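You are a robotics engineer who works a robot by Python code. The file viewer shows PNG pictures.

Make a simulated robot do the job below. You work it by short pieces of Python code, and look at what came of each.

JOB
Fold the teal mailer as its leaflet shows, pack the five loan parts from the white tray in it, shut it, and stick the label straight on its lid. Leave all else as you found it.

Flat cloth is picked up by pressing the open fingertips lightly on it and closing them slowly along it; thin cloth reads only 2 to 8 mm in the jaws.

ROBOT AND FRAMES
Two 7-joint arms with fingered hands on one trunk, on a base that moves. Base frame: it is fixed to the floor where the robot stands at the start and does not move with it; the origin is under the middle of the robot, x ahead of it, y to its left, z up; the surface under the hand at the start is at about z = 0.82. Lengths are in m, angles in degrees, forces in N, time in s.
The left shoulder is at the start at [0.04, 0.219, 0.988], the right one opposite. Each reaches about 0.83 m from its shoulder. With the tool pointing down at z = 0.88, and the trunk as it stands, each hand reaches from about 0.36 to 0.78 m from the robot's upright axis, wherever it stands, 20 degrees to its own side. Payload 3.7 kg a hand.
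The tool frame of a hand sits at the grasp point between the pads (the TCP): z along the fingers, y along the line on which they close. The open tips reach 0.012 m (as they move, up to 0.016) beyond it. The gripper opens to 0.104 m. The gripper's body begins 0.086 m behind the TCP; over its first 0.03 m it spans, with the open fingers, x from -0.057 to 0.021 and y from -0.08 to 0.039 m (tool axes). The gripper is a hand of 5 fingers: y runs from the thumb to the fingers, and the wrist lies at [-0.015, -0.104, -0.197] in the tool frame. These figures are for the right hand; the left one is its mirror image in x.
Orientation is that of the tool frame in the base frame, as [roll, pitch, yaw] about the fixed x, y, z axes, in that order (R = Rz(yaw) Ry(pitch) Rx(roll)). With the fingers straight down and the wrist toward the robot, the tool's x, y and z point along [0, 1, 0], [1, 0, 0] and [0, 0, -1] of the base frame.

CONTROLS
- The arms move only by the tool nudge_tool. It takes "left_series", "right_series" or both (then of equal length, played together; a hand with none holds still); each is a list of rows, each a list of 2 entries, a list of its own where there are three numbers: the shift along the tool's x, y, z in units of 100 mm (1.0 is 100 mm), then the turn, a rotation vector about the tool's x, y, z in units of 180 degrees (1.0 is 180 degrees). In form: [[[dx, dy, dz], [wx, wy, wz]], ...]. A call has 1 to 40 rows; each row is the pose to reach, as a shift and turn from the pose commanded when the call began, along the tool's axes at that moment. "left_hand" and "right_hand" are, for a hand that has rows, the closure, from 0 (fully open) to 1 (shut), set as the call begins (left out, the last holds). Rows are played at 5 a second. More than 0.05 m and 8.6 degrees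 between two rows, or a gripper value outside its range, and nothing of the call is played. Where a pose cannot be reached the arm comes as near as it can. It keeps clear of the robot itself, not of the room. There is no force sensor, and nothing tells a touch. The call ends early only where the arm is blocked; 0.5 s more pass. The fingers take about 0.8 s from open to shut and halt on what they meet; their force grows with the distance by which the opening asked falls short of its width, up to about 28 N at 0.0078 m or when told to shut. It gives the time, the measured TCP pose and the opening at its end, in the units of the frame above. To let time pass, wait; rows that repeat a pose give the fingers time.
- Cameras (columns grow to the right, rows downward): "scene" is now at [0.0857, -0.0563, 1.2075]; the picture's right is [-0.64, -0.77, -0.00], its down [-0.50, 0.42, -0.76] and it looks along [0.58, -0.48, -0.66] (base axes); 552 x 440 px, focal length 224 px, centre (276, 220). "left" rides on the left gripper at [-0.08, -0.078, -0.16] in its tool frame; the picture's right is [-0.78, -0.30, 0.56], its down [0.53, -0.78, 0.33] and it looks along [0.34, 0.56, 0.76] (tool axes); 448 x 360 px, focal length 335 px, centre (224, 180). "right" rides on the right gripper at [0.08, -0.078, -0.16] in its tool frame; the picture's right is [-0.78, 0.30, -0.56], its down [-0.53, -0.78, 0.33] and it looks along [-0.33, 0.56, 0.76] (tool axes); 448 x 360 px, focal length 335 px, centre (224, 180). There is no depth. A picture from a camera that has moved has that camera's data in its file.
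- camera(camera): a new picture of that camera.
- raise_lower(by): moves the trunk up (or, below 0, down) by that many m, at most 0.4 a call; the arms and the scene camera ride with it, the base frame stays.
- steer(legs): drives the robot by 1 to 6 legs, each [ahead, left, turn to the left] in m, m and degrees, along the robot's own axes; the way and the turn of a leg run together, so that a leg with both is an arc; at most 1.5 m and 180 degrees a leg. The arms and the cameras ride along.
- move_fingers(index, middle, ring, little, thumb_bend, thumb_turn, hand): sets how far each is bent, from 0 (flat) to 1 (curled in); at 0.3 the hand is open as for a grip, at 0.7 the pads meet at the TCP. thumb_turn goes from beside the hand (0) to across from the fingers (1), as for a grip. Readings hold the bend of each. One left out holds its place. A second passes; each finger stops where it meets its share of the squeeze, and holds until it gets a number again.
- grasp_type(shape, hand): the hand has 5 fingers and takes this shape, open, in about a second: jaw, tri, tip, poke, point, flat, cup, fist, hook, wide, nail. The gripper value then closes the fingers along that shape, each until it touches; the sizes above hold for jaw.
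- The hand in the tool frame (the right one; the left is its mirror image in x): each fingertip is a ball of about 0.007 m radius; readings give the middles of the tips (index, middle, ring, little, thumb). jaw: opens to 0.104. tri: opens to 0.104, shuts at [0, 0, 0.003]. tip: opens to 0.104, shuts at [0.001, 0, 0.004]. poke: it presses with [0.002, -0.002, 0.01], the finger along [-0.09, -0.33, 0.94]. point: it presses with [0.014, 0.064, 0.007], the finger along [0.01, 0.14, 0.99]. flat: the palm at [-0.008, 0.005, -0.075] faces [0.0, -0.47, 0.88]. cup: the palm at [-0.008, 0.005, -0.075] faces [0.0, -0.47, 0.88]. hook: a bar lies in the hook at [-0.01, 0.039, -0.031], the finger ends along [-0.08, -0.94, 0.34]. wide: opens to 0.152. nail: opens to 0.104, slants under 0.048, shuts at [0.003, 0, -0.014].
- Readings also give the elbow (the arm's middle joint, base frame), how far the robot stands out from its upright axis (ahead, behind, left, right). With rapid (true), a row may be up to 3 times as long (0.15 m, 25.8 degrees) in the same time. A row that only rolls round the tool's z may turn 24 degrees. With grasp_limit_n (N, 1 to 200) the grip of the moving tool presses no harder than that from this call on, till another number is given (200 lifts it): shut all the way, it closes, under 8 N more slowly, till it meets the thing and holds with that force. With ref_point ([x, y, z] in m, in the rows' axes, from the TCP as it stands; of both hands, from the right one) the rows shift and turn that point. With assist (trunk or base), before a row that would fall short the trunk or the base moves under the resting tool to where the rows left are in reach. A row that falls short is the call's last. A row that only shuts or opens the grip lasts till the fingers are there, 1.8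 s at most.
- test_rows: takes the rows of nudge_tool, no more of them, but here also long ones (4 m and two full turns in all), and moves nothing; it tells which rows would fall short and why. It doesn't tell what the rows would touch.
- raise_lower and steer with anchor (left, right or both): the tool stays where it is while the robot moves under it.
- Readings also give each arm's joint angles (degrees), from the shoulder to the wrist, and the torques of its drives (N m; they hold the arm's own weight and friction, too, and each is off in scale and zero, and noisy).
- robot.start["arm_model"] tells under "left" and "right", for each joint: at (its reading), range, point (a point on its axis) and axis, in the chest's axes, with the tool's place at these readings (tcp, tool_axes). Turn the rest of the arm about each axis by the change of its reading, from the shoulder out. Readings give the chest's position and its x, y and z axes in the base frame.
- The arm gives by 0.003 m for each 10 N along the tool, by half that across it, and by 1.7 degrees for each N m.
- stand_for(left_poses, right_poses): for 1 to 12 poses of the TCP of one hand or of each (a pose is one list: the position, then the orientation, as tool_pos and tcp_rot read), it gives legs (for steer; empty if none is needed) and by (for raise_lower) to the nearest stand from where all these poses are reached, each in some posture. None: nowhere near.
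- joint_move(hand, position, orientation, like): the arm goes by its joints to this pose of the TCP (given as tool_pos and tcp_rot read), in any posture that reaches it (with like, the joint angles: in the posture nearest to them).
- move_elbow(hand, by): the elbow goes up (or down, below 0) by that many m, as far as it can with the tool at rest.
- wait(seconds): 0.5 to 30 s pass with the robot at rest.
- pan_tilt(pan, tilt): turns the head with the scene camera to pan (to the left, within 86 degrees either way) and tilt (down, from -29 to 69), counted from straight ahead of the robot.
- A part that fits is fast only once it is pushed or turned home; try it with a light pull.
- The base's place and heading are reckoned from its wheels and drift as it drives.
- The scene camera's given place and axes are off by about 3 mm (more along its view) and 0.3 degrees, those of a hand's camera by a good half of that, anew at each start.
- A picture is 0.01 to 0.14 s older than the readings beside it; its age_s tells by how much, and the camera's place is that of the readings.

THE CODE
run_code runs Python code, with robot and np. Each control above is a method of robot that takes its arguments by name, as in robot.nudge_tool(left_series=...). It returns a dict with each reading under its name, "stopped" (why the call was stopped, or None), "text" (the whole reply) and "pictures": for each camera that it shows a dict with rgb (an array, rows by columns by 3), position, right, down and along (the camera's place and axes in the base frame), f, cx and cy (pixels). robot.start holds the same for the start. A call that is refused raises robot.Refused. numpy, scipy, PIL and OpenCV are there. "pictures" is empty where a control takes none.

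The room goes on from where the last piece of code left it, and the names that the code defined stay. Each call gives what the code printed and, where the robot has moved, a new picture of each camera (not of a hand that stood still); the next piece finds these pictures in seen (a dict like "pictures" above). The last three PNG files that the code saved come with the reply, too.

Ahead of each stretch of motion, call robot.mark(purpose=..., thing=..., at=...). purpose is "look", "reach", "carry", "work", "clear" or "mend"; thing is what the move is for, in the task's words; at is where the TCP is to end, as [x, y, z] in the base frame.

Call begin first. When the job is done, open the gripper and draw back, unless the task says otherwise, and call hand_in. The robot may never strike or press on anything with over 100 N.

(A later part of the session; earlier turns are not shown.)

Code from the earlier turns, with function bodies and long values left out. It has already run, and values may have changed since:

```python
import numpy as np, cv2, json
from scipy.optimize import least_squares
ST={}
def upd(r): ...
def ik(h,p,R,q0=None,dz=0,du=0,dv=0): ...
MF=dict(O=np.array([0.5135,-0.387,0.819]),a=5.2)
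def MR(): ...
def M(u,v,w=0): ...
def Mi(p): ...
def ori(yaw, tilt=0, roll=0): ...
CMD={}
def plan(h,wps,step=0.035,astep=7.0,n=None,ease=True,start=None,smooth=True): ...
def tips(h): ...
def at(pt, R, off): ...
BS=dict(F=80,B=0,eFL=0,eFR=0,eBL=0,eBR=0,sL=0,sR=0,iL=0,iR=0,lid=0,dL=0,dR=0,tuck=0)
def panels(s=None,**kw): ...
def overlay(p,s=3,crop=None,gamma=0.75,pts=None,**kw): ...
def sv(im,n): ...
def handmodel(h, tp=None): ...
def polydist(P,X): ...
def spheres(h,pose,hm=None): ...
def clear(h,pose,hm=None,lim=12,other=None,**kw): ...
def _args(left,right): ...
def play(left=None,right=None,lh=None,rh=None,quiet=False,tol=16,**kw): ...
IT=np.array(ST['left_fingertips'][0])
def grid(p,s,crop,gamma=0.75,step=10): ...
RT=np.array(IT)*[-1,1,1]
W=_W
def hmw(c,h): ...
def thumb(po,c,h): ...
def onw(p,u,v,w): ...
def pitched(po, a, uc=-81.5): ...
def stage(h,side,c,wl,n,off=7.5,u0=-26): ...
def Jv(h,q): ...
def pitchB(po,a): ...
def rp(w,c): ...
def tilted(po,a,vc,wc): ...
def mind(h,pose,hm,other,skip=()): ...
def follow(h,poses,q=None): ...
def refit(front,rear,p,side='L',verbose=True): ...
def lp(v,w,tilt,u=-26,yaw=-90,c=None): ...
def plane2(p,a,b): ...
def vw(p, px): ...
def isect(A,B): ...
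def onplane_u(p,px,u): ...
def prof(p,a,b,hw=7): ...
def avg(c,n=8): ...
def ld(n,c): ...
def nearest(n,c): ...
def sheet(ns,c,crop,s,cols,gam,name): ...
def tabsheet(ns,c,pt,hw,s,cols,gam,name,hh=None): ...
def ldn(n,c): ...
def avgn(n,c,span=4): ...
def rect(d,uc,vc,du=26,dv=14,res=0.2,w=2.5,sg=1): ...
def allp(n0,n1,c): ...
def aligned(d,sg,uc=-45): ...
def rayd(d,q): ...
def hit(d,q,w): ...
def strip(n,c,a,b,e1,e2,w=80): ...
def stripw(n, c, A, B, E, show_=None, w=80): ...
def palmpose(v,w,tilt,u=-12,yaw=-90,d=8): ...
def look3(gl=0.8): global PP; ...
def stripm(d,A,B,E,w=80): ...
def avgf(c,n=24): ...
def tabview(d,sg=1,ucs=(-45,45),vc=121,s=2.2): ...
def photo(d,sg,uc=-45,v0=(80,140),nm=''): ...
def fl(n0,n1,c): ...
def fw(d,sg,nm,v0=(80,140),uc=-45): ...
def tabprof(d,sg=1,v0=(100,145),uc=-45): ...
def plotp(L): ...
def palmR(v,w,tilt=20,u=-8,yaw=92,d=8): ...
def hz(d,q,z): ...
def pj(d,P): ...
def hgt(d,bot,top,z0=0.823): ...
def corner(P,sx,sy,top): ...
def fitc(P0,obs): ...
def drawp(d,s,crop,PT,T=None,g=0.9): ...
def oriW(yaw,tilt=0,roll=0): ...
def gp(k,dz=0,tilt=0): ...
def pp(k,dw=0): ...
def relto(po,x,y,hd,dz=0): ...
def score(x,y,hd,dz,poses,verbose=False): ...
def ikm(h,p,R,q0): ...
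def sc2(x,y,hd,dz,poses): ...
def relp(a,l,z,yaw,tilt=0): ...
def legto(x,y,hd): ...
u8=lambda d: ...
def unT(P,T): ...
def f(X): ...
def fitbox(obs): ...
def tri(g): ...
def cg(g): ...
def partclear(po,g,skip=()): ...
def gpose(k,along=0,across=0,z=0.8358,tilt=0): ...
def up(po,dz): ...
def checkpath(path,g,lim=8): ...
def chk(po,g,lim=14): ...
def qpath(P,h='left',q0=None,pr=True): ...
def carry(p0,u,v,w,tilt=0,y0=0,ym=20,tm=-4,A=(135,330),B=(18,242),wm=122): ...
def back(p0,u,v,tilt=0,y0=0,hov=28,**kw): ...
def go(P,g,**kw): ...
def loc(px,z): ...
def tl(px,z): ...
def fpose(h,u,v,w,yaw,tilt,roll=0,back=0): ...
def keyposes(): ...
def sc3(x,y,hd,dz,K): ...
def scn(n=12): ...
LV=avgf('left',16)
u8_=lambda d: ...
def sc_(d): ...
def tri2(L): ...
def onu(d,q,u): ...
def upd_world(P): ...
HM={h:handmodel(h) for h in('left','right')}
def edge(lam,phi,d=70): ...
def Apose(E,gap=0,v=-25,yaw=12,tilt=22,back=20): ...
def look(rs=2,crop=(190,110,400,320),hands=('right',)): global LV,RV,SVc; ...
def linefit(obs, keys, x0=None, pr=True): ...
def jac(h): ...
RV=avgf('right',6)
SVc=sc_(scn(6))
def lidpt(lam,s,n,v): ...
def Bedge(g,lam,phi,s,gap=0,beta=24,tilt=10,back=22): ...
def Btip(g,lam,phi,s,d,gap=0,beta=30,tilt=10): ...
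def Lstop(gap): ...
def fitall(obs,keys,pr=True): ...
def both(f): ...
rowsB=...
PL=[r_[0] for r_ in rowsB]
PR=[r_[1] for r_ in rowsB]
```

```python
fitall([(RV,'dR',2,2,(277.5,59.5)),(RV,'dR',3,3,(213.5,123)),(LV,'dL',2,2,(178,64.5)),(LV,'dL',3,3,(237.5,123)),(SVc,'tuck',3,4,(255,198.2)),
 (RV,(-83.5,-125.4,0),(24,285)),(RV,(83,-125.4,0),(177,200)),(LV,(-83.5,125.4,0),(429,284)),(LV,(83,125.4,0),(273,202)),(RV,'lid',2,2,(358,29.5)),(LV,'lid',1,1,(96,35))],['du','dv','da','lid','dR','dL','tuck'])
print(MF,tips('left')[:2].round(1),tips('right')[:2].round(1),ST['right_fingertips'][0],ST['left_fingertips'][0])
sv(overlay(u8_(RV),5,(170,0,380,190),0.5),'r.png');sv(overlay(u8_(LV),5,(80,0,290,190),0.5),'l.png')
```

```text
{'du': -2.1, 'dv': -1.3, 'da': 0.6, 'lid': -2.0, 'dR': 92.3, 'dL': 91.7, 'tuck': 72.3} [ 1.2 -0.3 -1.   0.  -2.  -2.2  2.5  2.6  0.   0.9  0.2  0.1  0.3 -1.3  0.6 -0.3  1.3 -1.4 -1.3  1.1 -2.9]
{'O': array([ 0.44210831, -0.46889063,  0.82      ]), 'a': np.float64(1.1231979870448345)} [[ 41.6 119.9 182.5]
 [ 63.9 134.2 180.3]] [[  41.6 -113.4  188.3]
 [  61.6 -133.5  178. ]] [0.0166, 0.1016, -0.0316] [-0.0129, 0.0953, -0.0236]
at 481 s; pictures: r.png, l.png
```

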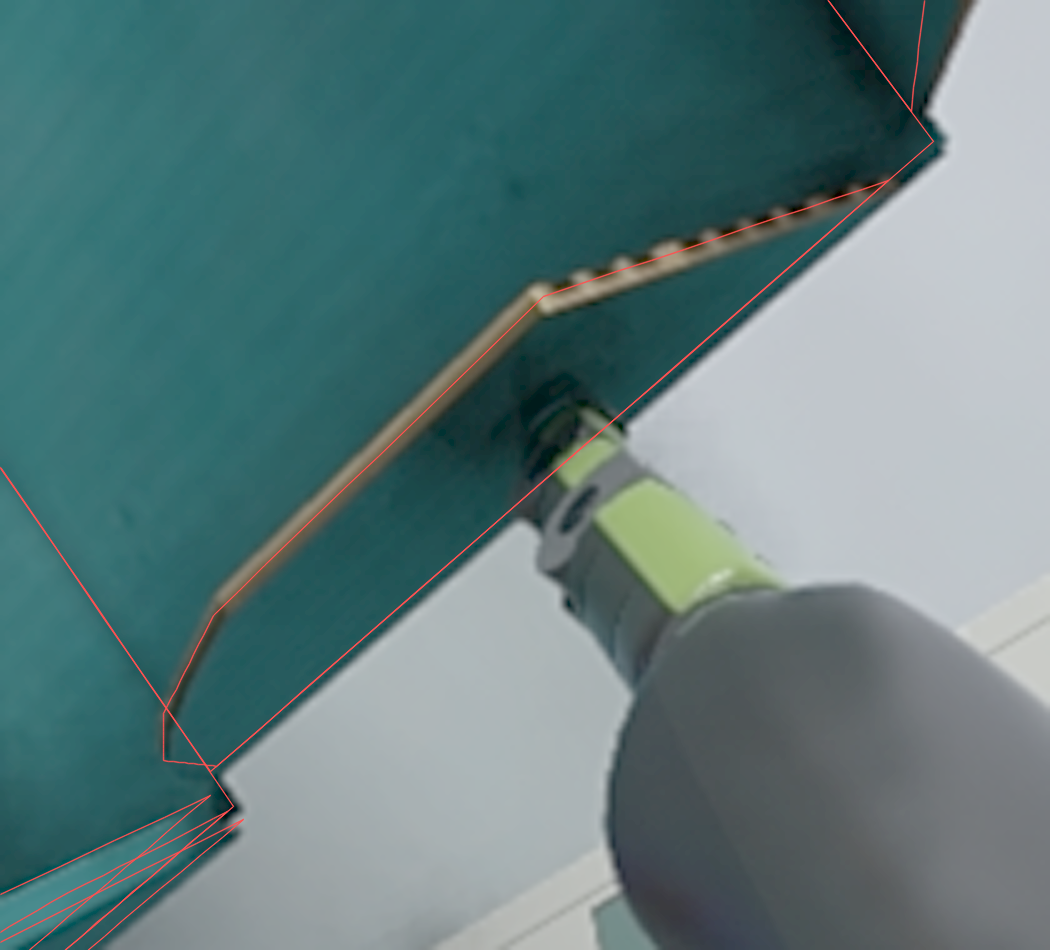

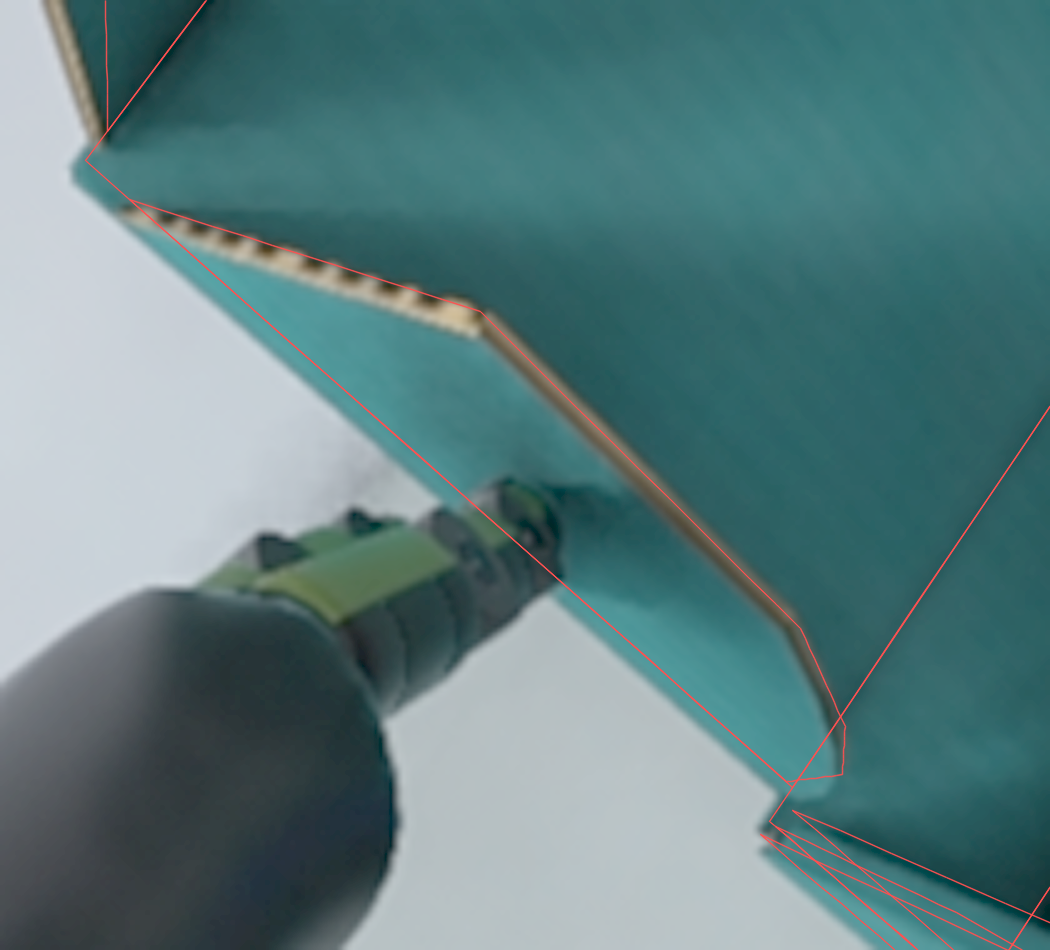

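```python
MF['a']=0.8;BS.update(tuck=66,lid=-0.5)
def Brow(lam,gap=-3,ph=92.5):
    f=np.clip(lam/57,0,1);return both(lambda g:Btip(g,lam,ph,102.5,41.5,gap,beta=32+7*f,tilt=10-6*f))
rowsB=[Brow(l) for l in(2,7,13,19,25)]
PL=[r_[0] for r_ in rowsB];PR=[r_[1] for r_ in rowsB]
print(Mi(CMD['right'][0]+CMD['right'][1]@RT).round(1),Mi(CMD['left'][0]+CMD['left'][1]@IT).round(1),[Mi(p+R@RT).round(1) for p,R in PR])
robot.mark(purpose='work',thing="mailer's lid",at=Brow(57)[1][0].round(4).tolist())
play(left=PL,right=PR);BS.update(lid=24,dR=94,dL=94);look(hands=('left','right'));print(tips('left')[:2].round(1),tips('right')[:2].round(1))
```

```text
[  38.8 -116.8  181.7] [ 39.9 118.9 181.7] [array([  37. , -116.6,  180.5]), array([  28.3, -116.6,  176.2]), array([  18.5, -116.6,  170. ]), array([   9.4, -116.6,  162.8]), array([   1.1, -116.6,  154.8])]
left M [-67.3 180.1 119.4] err [-0.1  0.9  1.8] aerr 0.4 gap 0.1438 q [108.0, 69.5, -114.4, 128.1, 61.9, -42.4, 41.8] tq [8.25, -2.39, 7.46, 1.25, -0.24, 0.74, -0.23]
right M [ -67.4 -179.6  118.5] err [-0.3 -0.3  0.9] aerr 0.5 gap 0.1447 q [99.3, 60.8, -104.8, 118.8, 72.0, -40.7, 27.4] tq [12.49, -2.17, 7.5, -0.38, -0.15, 1.06, -0.03]
[[ -0.1 115.5 157.4]
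 [ 23.4 130.8 152.2]] [[   2.5 -116.2  155.5]
 [  25.1 -130.   154.8]]
at 485 s; pictures: scene, right, left, s.png, r.png, l.png
```

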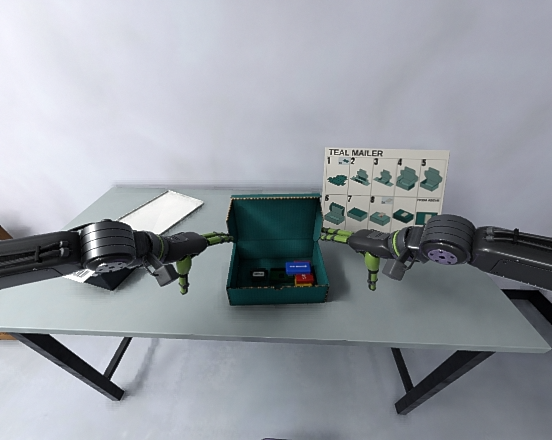

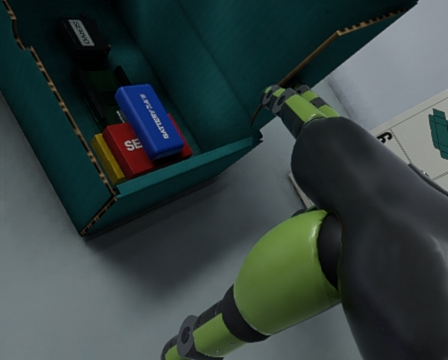

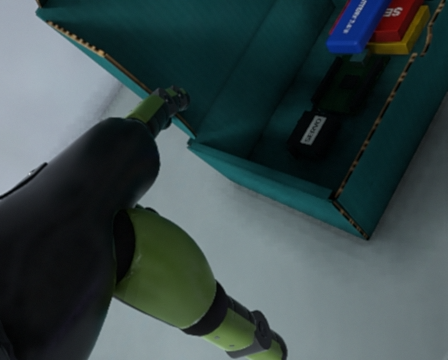

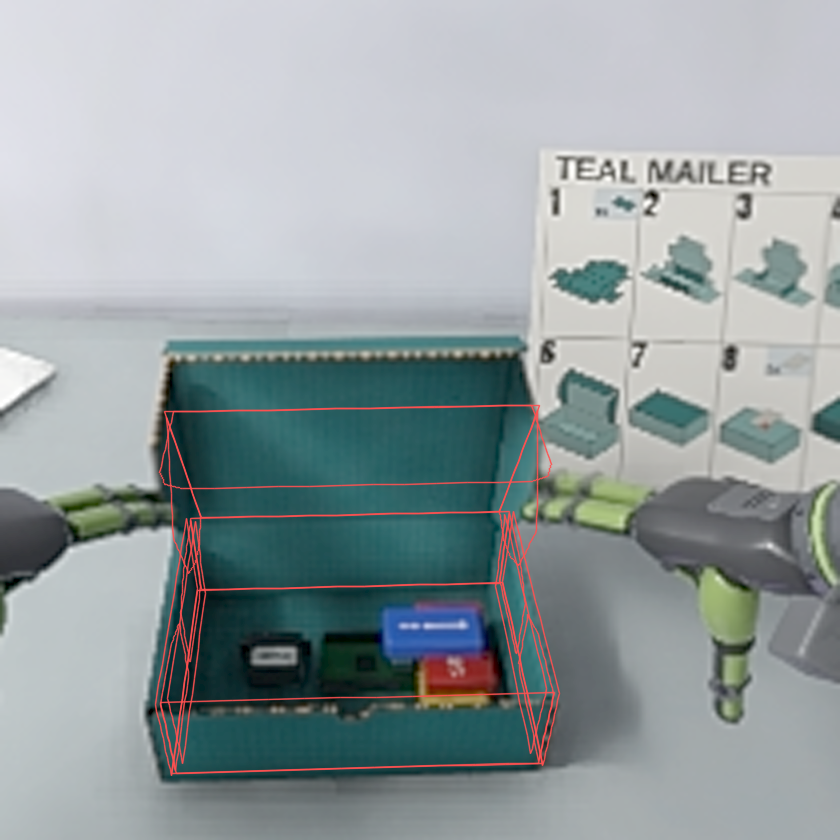

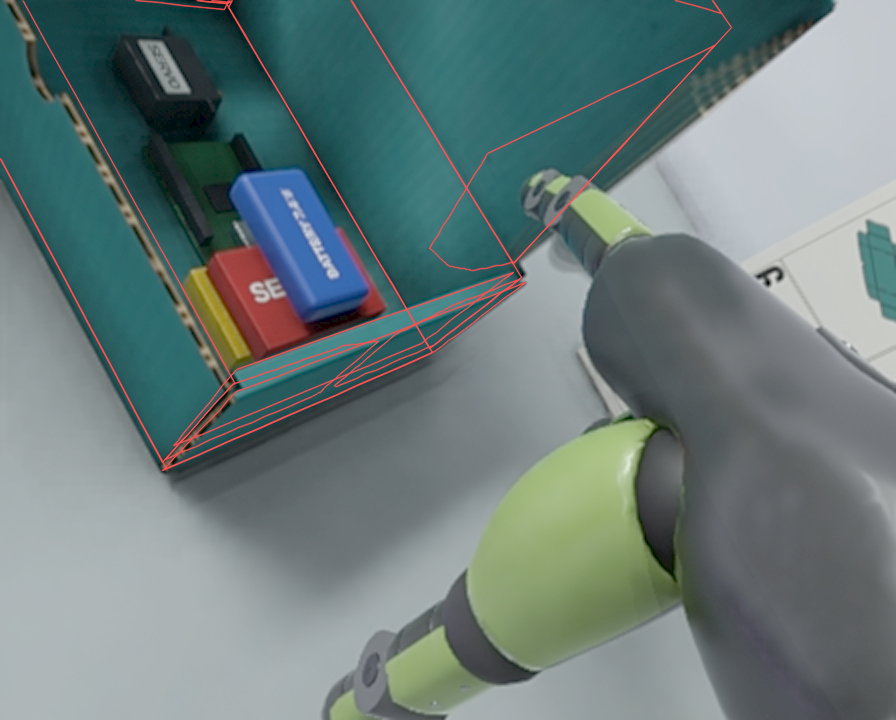

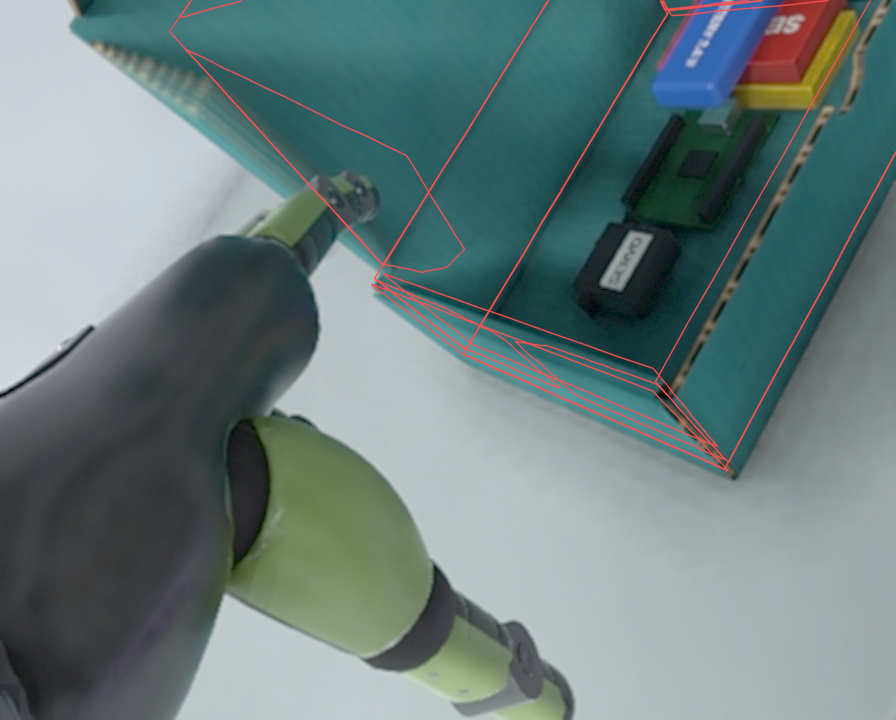

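```python
BS.update(lid=1,dR=70,dL=70);look(hands=('left','right'))
print(ST['left_fingertips'][:2],ST['right_fingertips'][:2])
```

```text
[[-0.0145, 0.0964, -0.0252], [0.0116, 0.1061, -0.0188]] [[0.0123, 0.0974, -0.0252], [-0.0119, 0.108, -0.0231]]
at 490 s; pictures: s.png, r.png, l.png
```

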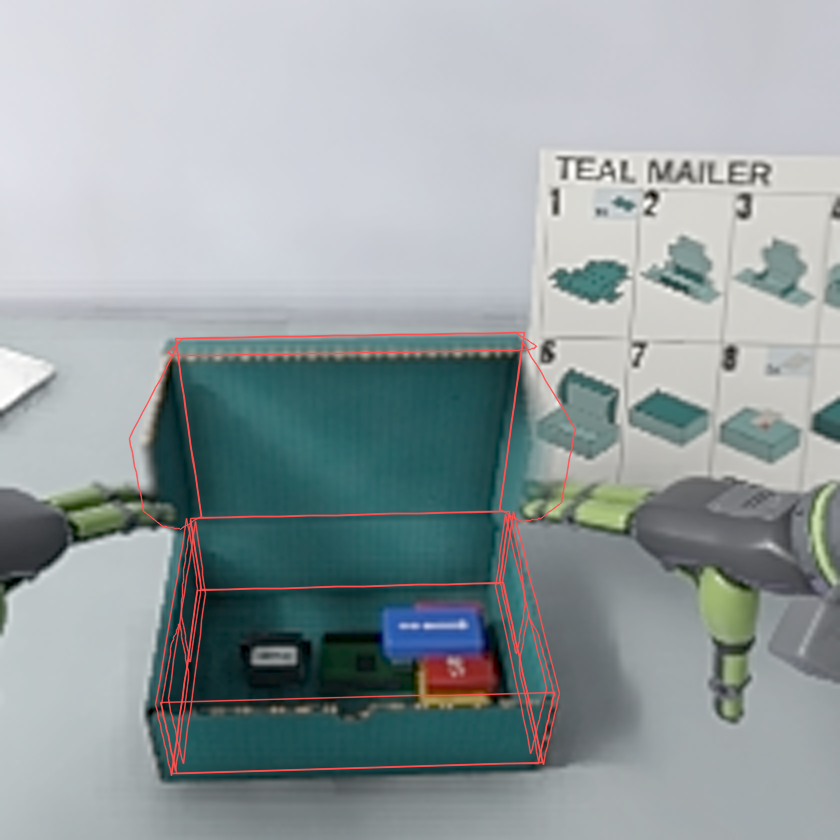

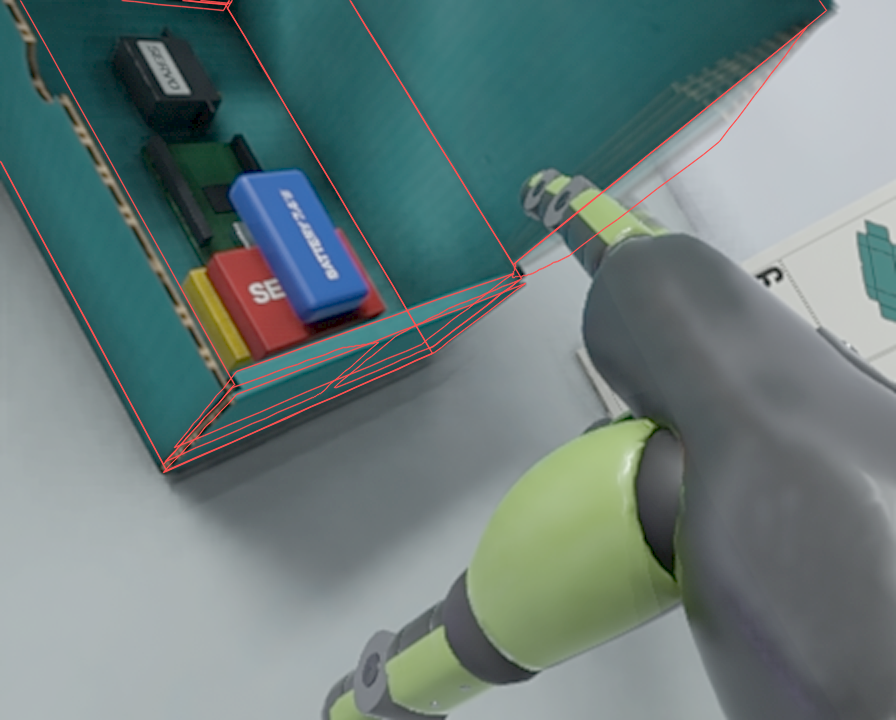

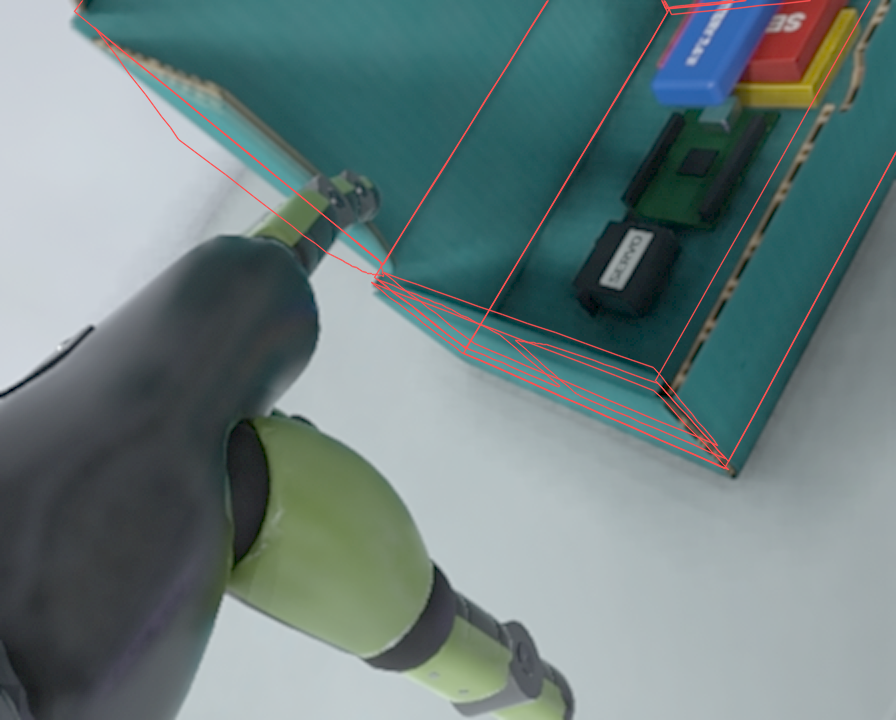

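```python
for i in range(6):
    r=robot.camera(camera='left');print(r.get('clock'),r.get('left_fingertips',[0,0])[:2],r.get('right_fingertips',[0,0])[:2])
```

```text
None [0, 0] [0, 0]
None [0, 0] [0, 0]
None [0, 0] [0, 0]
None [0, 0] [0, 0]
None [0, 0] [0, 0]
None [0, 0] [0, 0]
at 490 s; pictures: none, as the robot has not moved
```

```python
from scipy.optimize import brentq
TPL=np.array([[-0.0125,0.0965,-0.0252],[0.0112,0.1059,-0.0192],[0.0254,-0.0098,-0.0618],[0.0364,-0.0109,-0.0668],[0,-0.036,0.003]])
HML=handmodel('left',TPL)
def pdist(h,po,hm,parts,pans,**kw):
    n,X,r_=spheres(h,po,hm);Xm=(X-MF['O'])@MR()*1000;n=np.array(n);Pn=panels(**kw);m=np.isin(n,parts)
    return min((polydist(Pn[k],Xm[m])-1.4-r_[m]).min() for k in pans)
def Lcorner(lam,phi=92.5,gapT=-2,gapF=-2,tilt=11,s=108,n0=36,yaw=None,ret=False):
    p=np.radians(phi);o=9.2+gapT;d=n0/np.sin(np.radians(92.5))
    T=lidpt(lam,s,d*np.sin(p)-o*np.cos(p),113+d*np.cos(p)+o*np.sin(p))
    mk=lambda y:at(M(*T),ori(y,tilt),TPL[4])
    if yaw is None:
        y=-45.
        f=lambda y:pdist('left',mk(y),HML,['idx','mid'],['lid','tuck'],lid=lam+0.5)-gapF
        while f(y-2)>0 and y>-110: y-=2
        yaw=brentq(f,y-2,y)
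    return (mk(yaw),yaw) if ret else mk(yaw)
BS.update(lid=1,dL=60,dR=60,tuck=66)
for lam in(0,5,10,15,20,25,30,40,50,57):
    po,y=Lcorner(lam,ret=True);q,e,a=ik('left',*po)
    print(lam,'yaw %.1f'%y,Mi(po[0]+po[1]@TPL[0]).round(0),clear('left',po,HML,lim=9,lid=lam+.5,dL=93,dR=93),q.round(0),round(e))
```

```text
0 yaw -64.7 [ 88.   1. 240.] idx-lid -2, ring-lid -9, lit-lid 1, idx-tuck -2, ring-tuck -9, lit-tuck 3, th-tuck 7, ring-dL 0, lit-dL 8, th-dL -2 [ 99.  43. -94.  83. 116. -48. -27.] 0
5 yaw -66.7 [ 74.  -1. 237.] idx-lid -2, ring-lid -8, lit-lid 2, idx-tuck -2, ring-tuck -6, lit-tuck 4, th-tuck 8, ring-dL -4, lit-dL 6, th-dL -2 [ 98.  43. -94.  85. 116. -48. -28.] 0
10 yaw -68.3 [ 62.  -2. 233.] idx-lid -2, ring-lid -6, lit-lid 5, idx-tuck -2, ring-tuck -3, lit-tuck 6, th-tuck 8, ring-dL -4, lit-dL 7, th-dL -2 [ 98.  44. -93.  87. 116. -48. -29.] 0
15 yaw -70.5 [ 49.  -3. 227.] idx-lid -2, ring-lid -3, lit-lid 9, idx-tuck -2, ring-tuck -0, ring-dL -1, lit-dL 9, th-dL -2 [ 97.  45. -93.  88. 117. -49. -31.] 0
20 yaw -72.4 [ 37.  -4. 222.] idx-lid -2, ring-lid 0, idx-tuck -1, ring-tuck 4, ring-dL 2, th-dL -2 [ 95.  46. -92.  90. 117. -49. -33.] 0
25 yaw -74.1 [ 26.  -5. 215.] idx-lid -2, ring-lid 3, idx-tuck 0, ring-dL 5, th-dL -2 [ 97.  47. -95.  91. 120. -48. -35.] 0
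30 yaw -75.8 [ 15.  -5. 208.] idx-lid -2, ring-lid 6, idx-tuck 2, ring-dL 7, th-dL -2 [ 97.  47. -96.  92. 121. -47. -37.] 0
40 yaw -79.2 [ -4.  -6. 192.] idx-lid -2, th-lid 6, idx-tuck 6, th-dL -2 [ 93.  48. -94.  94. 121. -48. -41.] 0
50 yaw -82.9 [-21.  -7. 174.] idx-lid -2, th-lid 8, th-dL -2 [ 92.  48. -96.  94. 124. -47. -46.] 0
57 yaw -85.9 [-32.  -7. 161.] idx-lid -2, mid-lid 8, th-dL -2 [ 89.  48. -93.  94. 123. -49. -50.] 0
at 490 s; pictures: none, as the robot has not moved
```

```python
TPL=np.array([[-0.0125,0.0965,-0.0252],[0.0112,0.1059,-0.0192],[0.033,0.098,-0.025],[0.053,0.079,-0.041],[0,-0.036,0.003]])
HML=handmodel('left',TPL)
for lam in(0,5,10,15,20,25,30,40,50,57):
    po,y=Lcorner(lam,ret=True,s=104);q,e,a=ik('left',*po)
    print(lam,'yaw %.1f'%y,Mi(po[0]+po[1]@TPL[0]).round(0),clear('left',po,HML,lim=9,lid=lam+.5,dL=93,dR=93),q.round(0),round(e))
po0,y0=Lcorner(0.5,phi=60,gapT=5,gapF=7,ret=True,s=104);print(y0,Mi(po0[0]+po0[1]@TPL[4]).round(0),Mi(po0[0]+po0[1]@TPL[0]).round(0),clear('left',po0,HML,lim=9))
cl=Mi(CMD['left'][0]+CMD['left'][1]@IT)
outL=[fpose('left',-14,150,160,-36,8),fpose('left',-15,190,215,-42,9),fpose('left',20,165,285,-52,10)]
hovL=up(po0,62)
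PL=plan('left',outL+[hovL],step=0.04)
outR=[fpose('right',-4,-140,157,35,8),fpose('right',0,-168,166,33,9),fpose('right',28,-168,178,28,10),Btip(-1,0.5,60,103,42,5,beta=25)]
PR=plan('right',outR,n=len(PL))
print(len(PL),robot.test_rows(**_args(PL,PR))['text'][:200])
for h,P in(('left',PL),('right',PR)):
    for i,po in enumerate(P):
        s_=clear(h,po,HM[h],lim=8)
        if s_: print(h,i,Mi(po[0]+po[1]@(IT if h=='left' else RT)).round(0),s_)
```

```text
0 yaw -64.0 [ 89.   1. 236.] idx-lid -2, idx-tuck -2, th-tuck 6, th-dL -2 [ 97.  43. -91.  83. 113. -49. -25.] 0
5 yaw -65.9 [ 77.  -0. 233.] idx-lid -2, idx-tuck -2, th-tuck 7, th-dL -2 [ 97.  44. -93.  85. 115. -48. -27.] 0
10 yaw -68.2 [ 63.  -2. 229.] idx-lid -2, idx-tuck -2, th-tuck 8, th-dL -2 [ 98.  44. -94.  87. 117. -48. -29.] 0
15 yaw -70.4 [ 50.  -3. 224.] idx-lid -2, idx-tuck -2, th-tuck 8, th-dL -2 [ 97.  45. -93.  88. 117. -48. -31.] 0
20 yaw -72.4 [ 38.  -4. 218.] idx-lid -2, idx-tuck -1, th-dL -2 [ 98.  46. -96.  89. 120. -47. -34.] 0
25 yaw -74.1 [ 27.  -5. 211.] idx-lid -2, idx-tuck 1, th-dL -2 [ 97.  46. -97.  90. 121. -47. -36.] 0
30 yaw -75.8 [ 17.  -5. 204.] idx-lid -2, th-lid 8, idx-tuck 3, th-dL -2 [ 97.  47. -97.  92. 122. -47. -38.] 0
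40 yaw -79.2 [ -1.  -6. 189.] idx-lid -2, th-lid 5, idx-tuck 8, th-dL -2 [ 96.  47. -98.  93. 124. -46. -43.] 0
50 yaw -82.9 [-18.  -7. 171.] idx-lid -2, th-lid 8, th-dL -2 [ 94.  48. -98.  93. 126. -46. -48.] 0
57 yaw -85.9 [-28.  -7. 159.] idx-lid -2, mid-lid 8, th-dL -2 [ 88.  48. -93.  93. 123. -50. -50.] 0
-65.42087170802806 [ 57. 143. 183.] [ 98.  25. 236.] idx-lid 7, idx-tuck 7, th-dL 5
11 every row is in reach
left fingertips at the last pose, as now bent (base frame): [[0.539, -0.442, 1.12], [0.562, -0.445, 1.118], [0.525, -0.325, 1.136], [0.534, -0.32, 1.14], [0.487, -0.303, 1.063]]

left 0 [-12. 142. 158.] mid-dL 6
right 0 [  -2. -125.  155.] mid-dR 1
right 1 [  -4. -134.  156.] mid-dR -5
right 2 [  -4. -145.  158.] mid-dR 3
right 10 [  52. -146.  182.] idx-dR 4
at 490 s; pictures: scene
```

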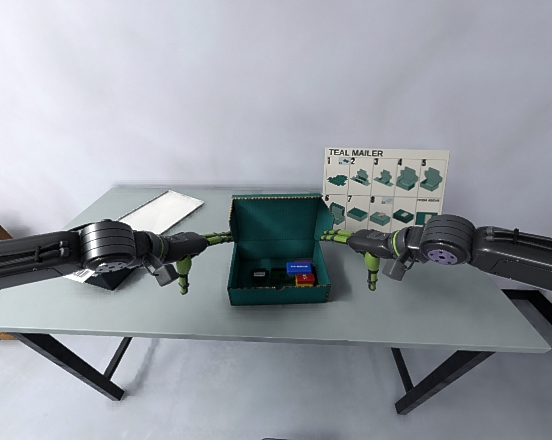

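```python
PL=plan('left',outL+[up(po0,58),up(po0,25),po0],step=0.04);PR=plan('right',outR,n=len(PL))
for i,po in enumerate(PL):
    s_=clear('left',po,HML,lim=6)
    if s_: print(i,s_)
robot.mark(purpose='mend',thing="mailer's lid and dust flaps",at=po0[0].round(4).tolist())
upd(robot.move_fingers(hand='left',ring=0,little=0,thumb_bend=0.48))
print(ST['left_fingertips'])
play(left=PL,right=PR);look(hands=('left','right'));print(tips('left').round(1),tips('right')[:2].round(1),ST['left_fingertips'])
```

```text
10 th-dL 5
11 th-dL 5
[[-0.0125, 0.0959, -0.0254], [0.009, 0.1083, -0.0228], [0.027, -0.0079, -0.0458], [0.0393, -0.0085, -0.0521], [0.0004, -0.0377, 0.003]]
Traceback (most recent call last):
  File "code324", line 8, in <module>
    play(left=PL,right=PR);look(hands=('left','right'));print(tips('left').round(1),tips('right')[:2].round(1),ST['left_fingertips'])
    ~~~~^^^^^^^^^^^^^^^^^^
  File "code42", line 17, in play
    r=_play(l,rr,lh if i==0 else None,rh if i==0 else None,quiet=True,**kw)
  File "code9", line 41, in play
    r=upd(robot.nudge_tool(**a))
          ~~~~~~~~~~~~~~~~^^^^^
Refused: row 8 steps farther than a row can; nothing moved
at 492 s; pictures: scene, left
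```

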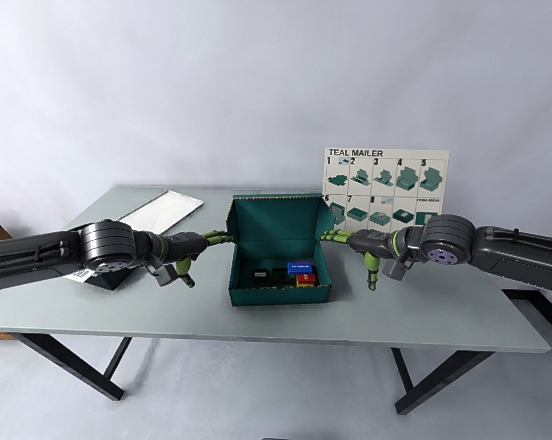

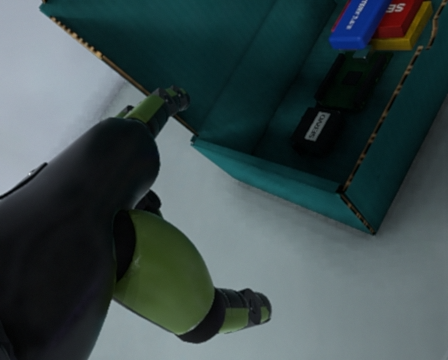

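```python
PL=plan('left',outL+[up(po0,58)],step=0.033);PR=plan('right',outR[:-1]+[Btip(-1,0.5,60,103,42,11,beta=25)],n=len(PL))
play(left=PL,right=PR);look(hands=('left','right'));print(tips('left').round(1),tips('right')[:2].round(1),ST['left_fingertips'],ST['left_bend'])
```

```text
left M [ 71.1 113.8 253.7] err [-0.6  2.1  2.6] aerr 0.3 gap 0.1338 q [110.2, 42.3, -102.6, 76.7, 129.5, -52.5, -35.0] tq [13.63, -0.51, 7.92, -0.46, 0.45, 0.81, -0.16]
right M [ -21.9 -201.4  141.4] err [-0.  -1.6  0.5] aerr 0.3 gap 0.1442 q [100.4, 58.7, -102.7, 113.4, 67.3, -43.1, 36.5] tq [12.23, -1.82, 7.67, -1.02, -0.47, 0.83, 0.07]
[[ 97.8  26.9 295.3]
 [121.9  27.  293.6]
 [119.9  79.1 275.5]
 [129.5  96.8 286.9]
 [ 51.3 158.5 241.7]] [[  56.1 -151.9  181.8]
 [  74.8 -169.5  178.9]] [[-0.0121, 0.0965, -0.0233], [0.0098, 0.1059, -0.0197], [0.0298, 0.0552, -0.0113], [0.0459, 0.0456, -0.0249], [0.0007, -0.0503, 0.0023]] [0.0, 0.0, 0.35, 0.44, 0.33, 1.0]
at 496 s; pictures: scene, right, left, s.png, r.png, l.png
```

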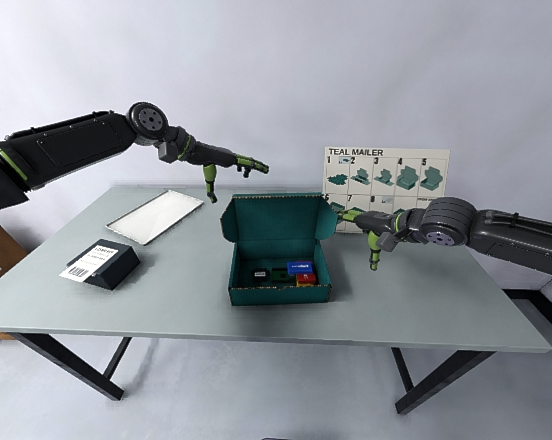

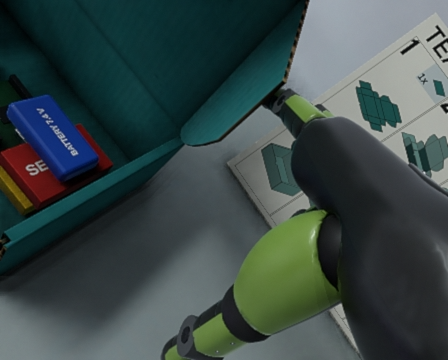

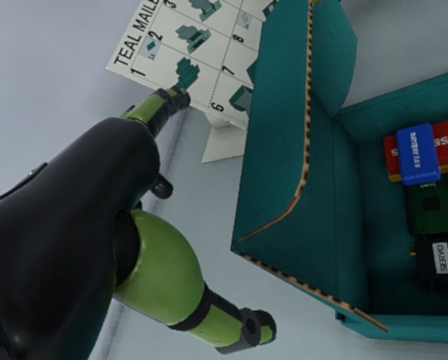

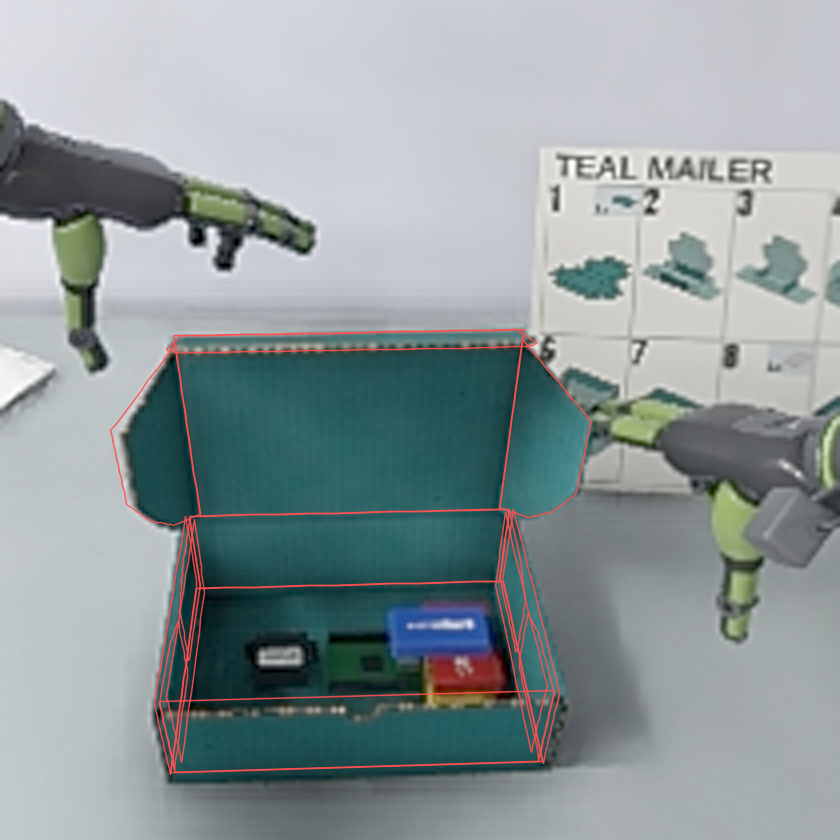

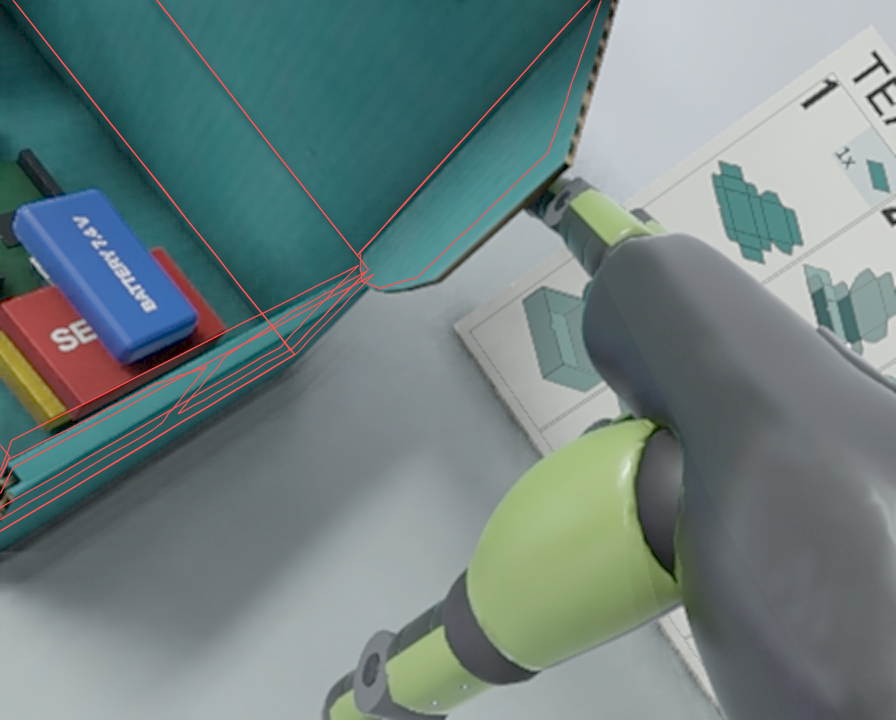

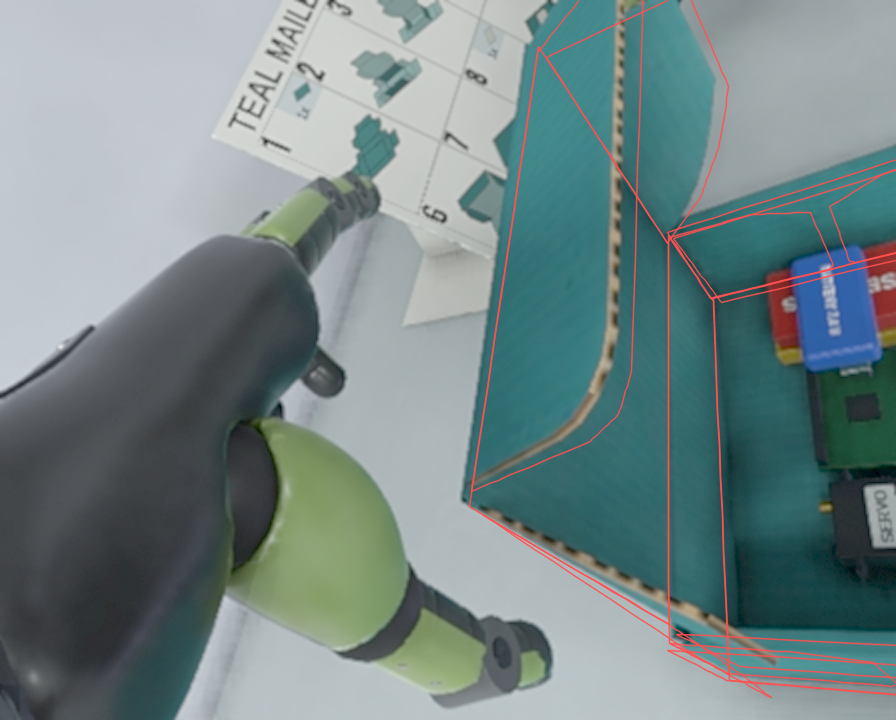

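```python
upd(robot.wait(seconds=0.5));print(ST['left_fingertips'],ST['left_bend'],ST['right_bend'])
fitall([(RV,'dR',2,2,(285.5,81.5)),(RV,'dR',3,3,(220,139.5)),(LV,'dL',2,2,(388,330.5)),(LV,'lid',1,1,(232.5,249.5)),(LV,'tuck',3,4,(307,150)),(LV,'tuck',3,4,(309,50)),(SVc,'tuck',3,4,(255,197.3)),
 (RV,(83,-125.4,0),(147.5,180.5)),(RV,(83,-125.4,0),(-83,-125.4,0),(0,274)),(LV,(83,125.4,79.5),(335,319)),(SVc,(-83.5,125.4,0),(232,305.5)),(SVc,(-83.5,-125.4,0),(328,302.5))],['du','dv','da','lid','dR','dL','tuck'])
print(MF);look(hands=('left','right'))
```

```text
[[-0.0121, 0.0965, -0.0233], [0.0098, 0.1059, -0.0197], [0.0291, 0.0624, -0.0118], [0.0473, 0.0507, -0.0263], [-0.001, -0.0577, 0.0014]] [0.0, 0.0, 0.29, 0.38, 0.33, 1.0] [0.0, 0.0, 1.0, 1.0, 0.3, 0.97]
{'du': -1.7, 'dv': -1.5, 'da': 2.2, 'lid': 2.0, 'dR': 54.5, 'dL': 62.4, 'tuck': 54.2} [ -2.4   3.1  -1.5   3.6 -13.6  -5.8  13.8   5.1  -1.3   0.5   3.9   1.5  -4.8   0.9   5.9   9.9   1.5   0.7  -0.4  -2.4]
{'O': array([ 0.44039591, -0.47041466,  0.82      ]), 'a': np.float64(3.036110100000437)}
at 497 s; pictures: scene, left, s.png, r.png, l.png
```

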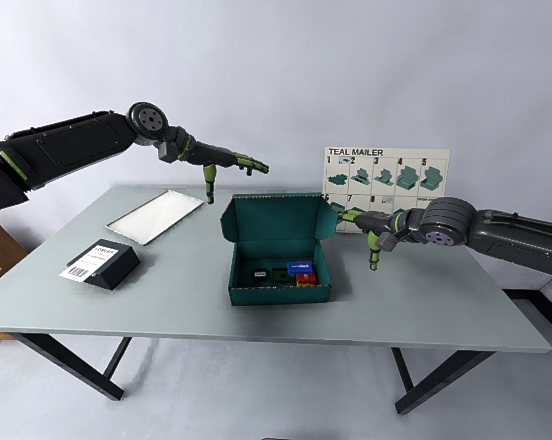

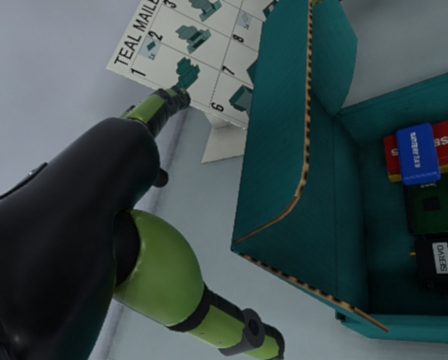

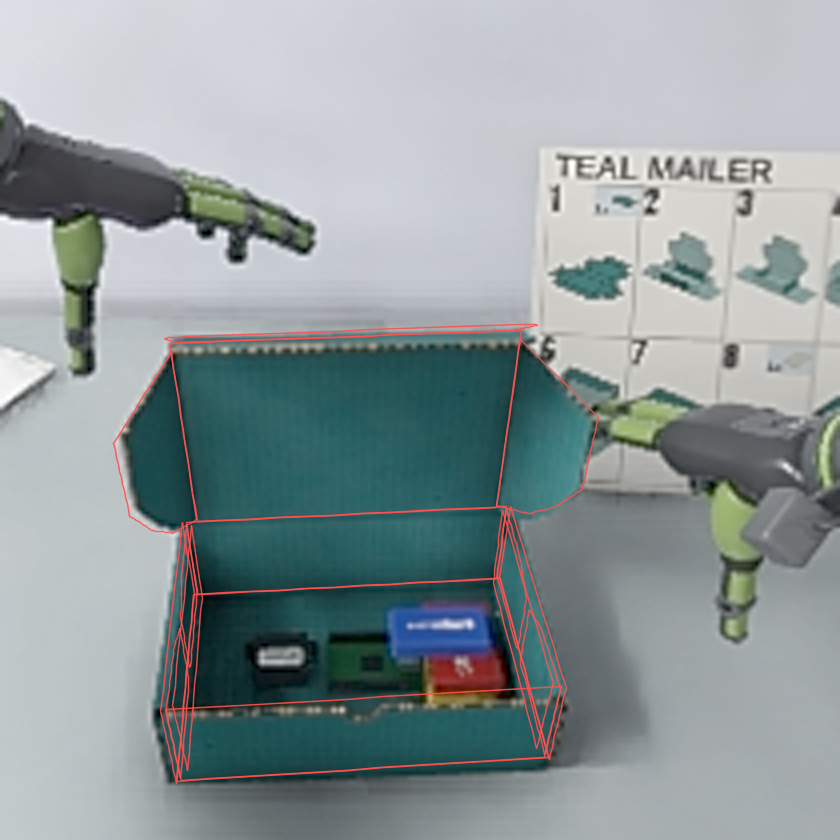

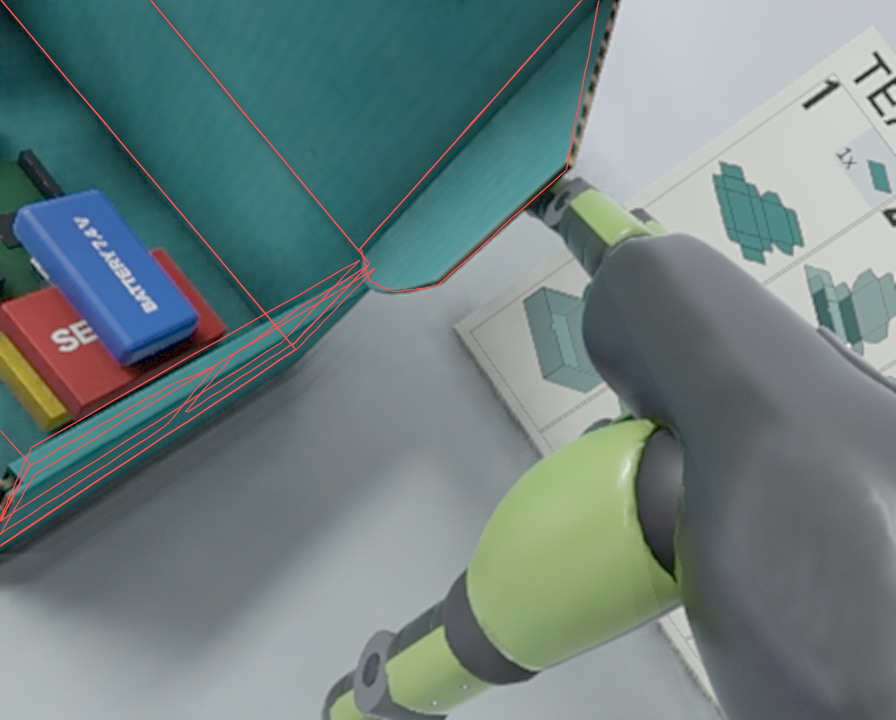

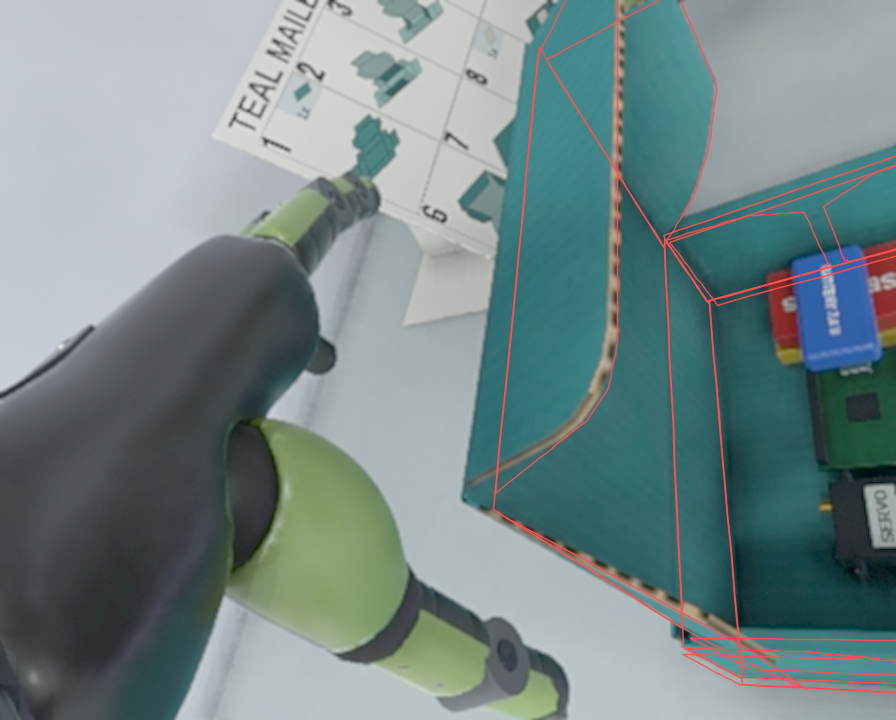

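```python
upd(robot.wait(seconds=2.0));print(ST['left_fingertips'],ST['left_bend'])
LV=avgf('left',12);RV=avgf('right',12);SVc=sc_(scn(12))
sv(grid(u8_(LV),4,(210,0,448,360),0.5),'l.png');sv(grid(u8_(SVc),7,(205,180,350,315),0.6),'s.png');sv(grid(u8_(RV),3,(0,0,330,300),0.5),'r.png')
```

```text
[[-0.0121, 0.0965, -0.0233], [0.0098, 0.1059, -0.0197], [0.0308, 0.0756, -0.0118], [0.0484, 0.0569, -0.0267], [0.0, -0.0593, 0.0012]] [0.0, 0.0, 0.19, 0.31, 0.32, 1.0]
at 499 s; pictures: scene, l.png, s.png, r.png
```

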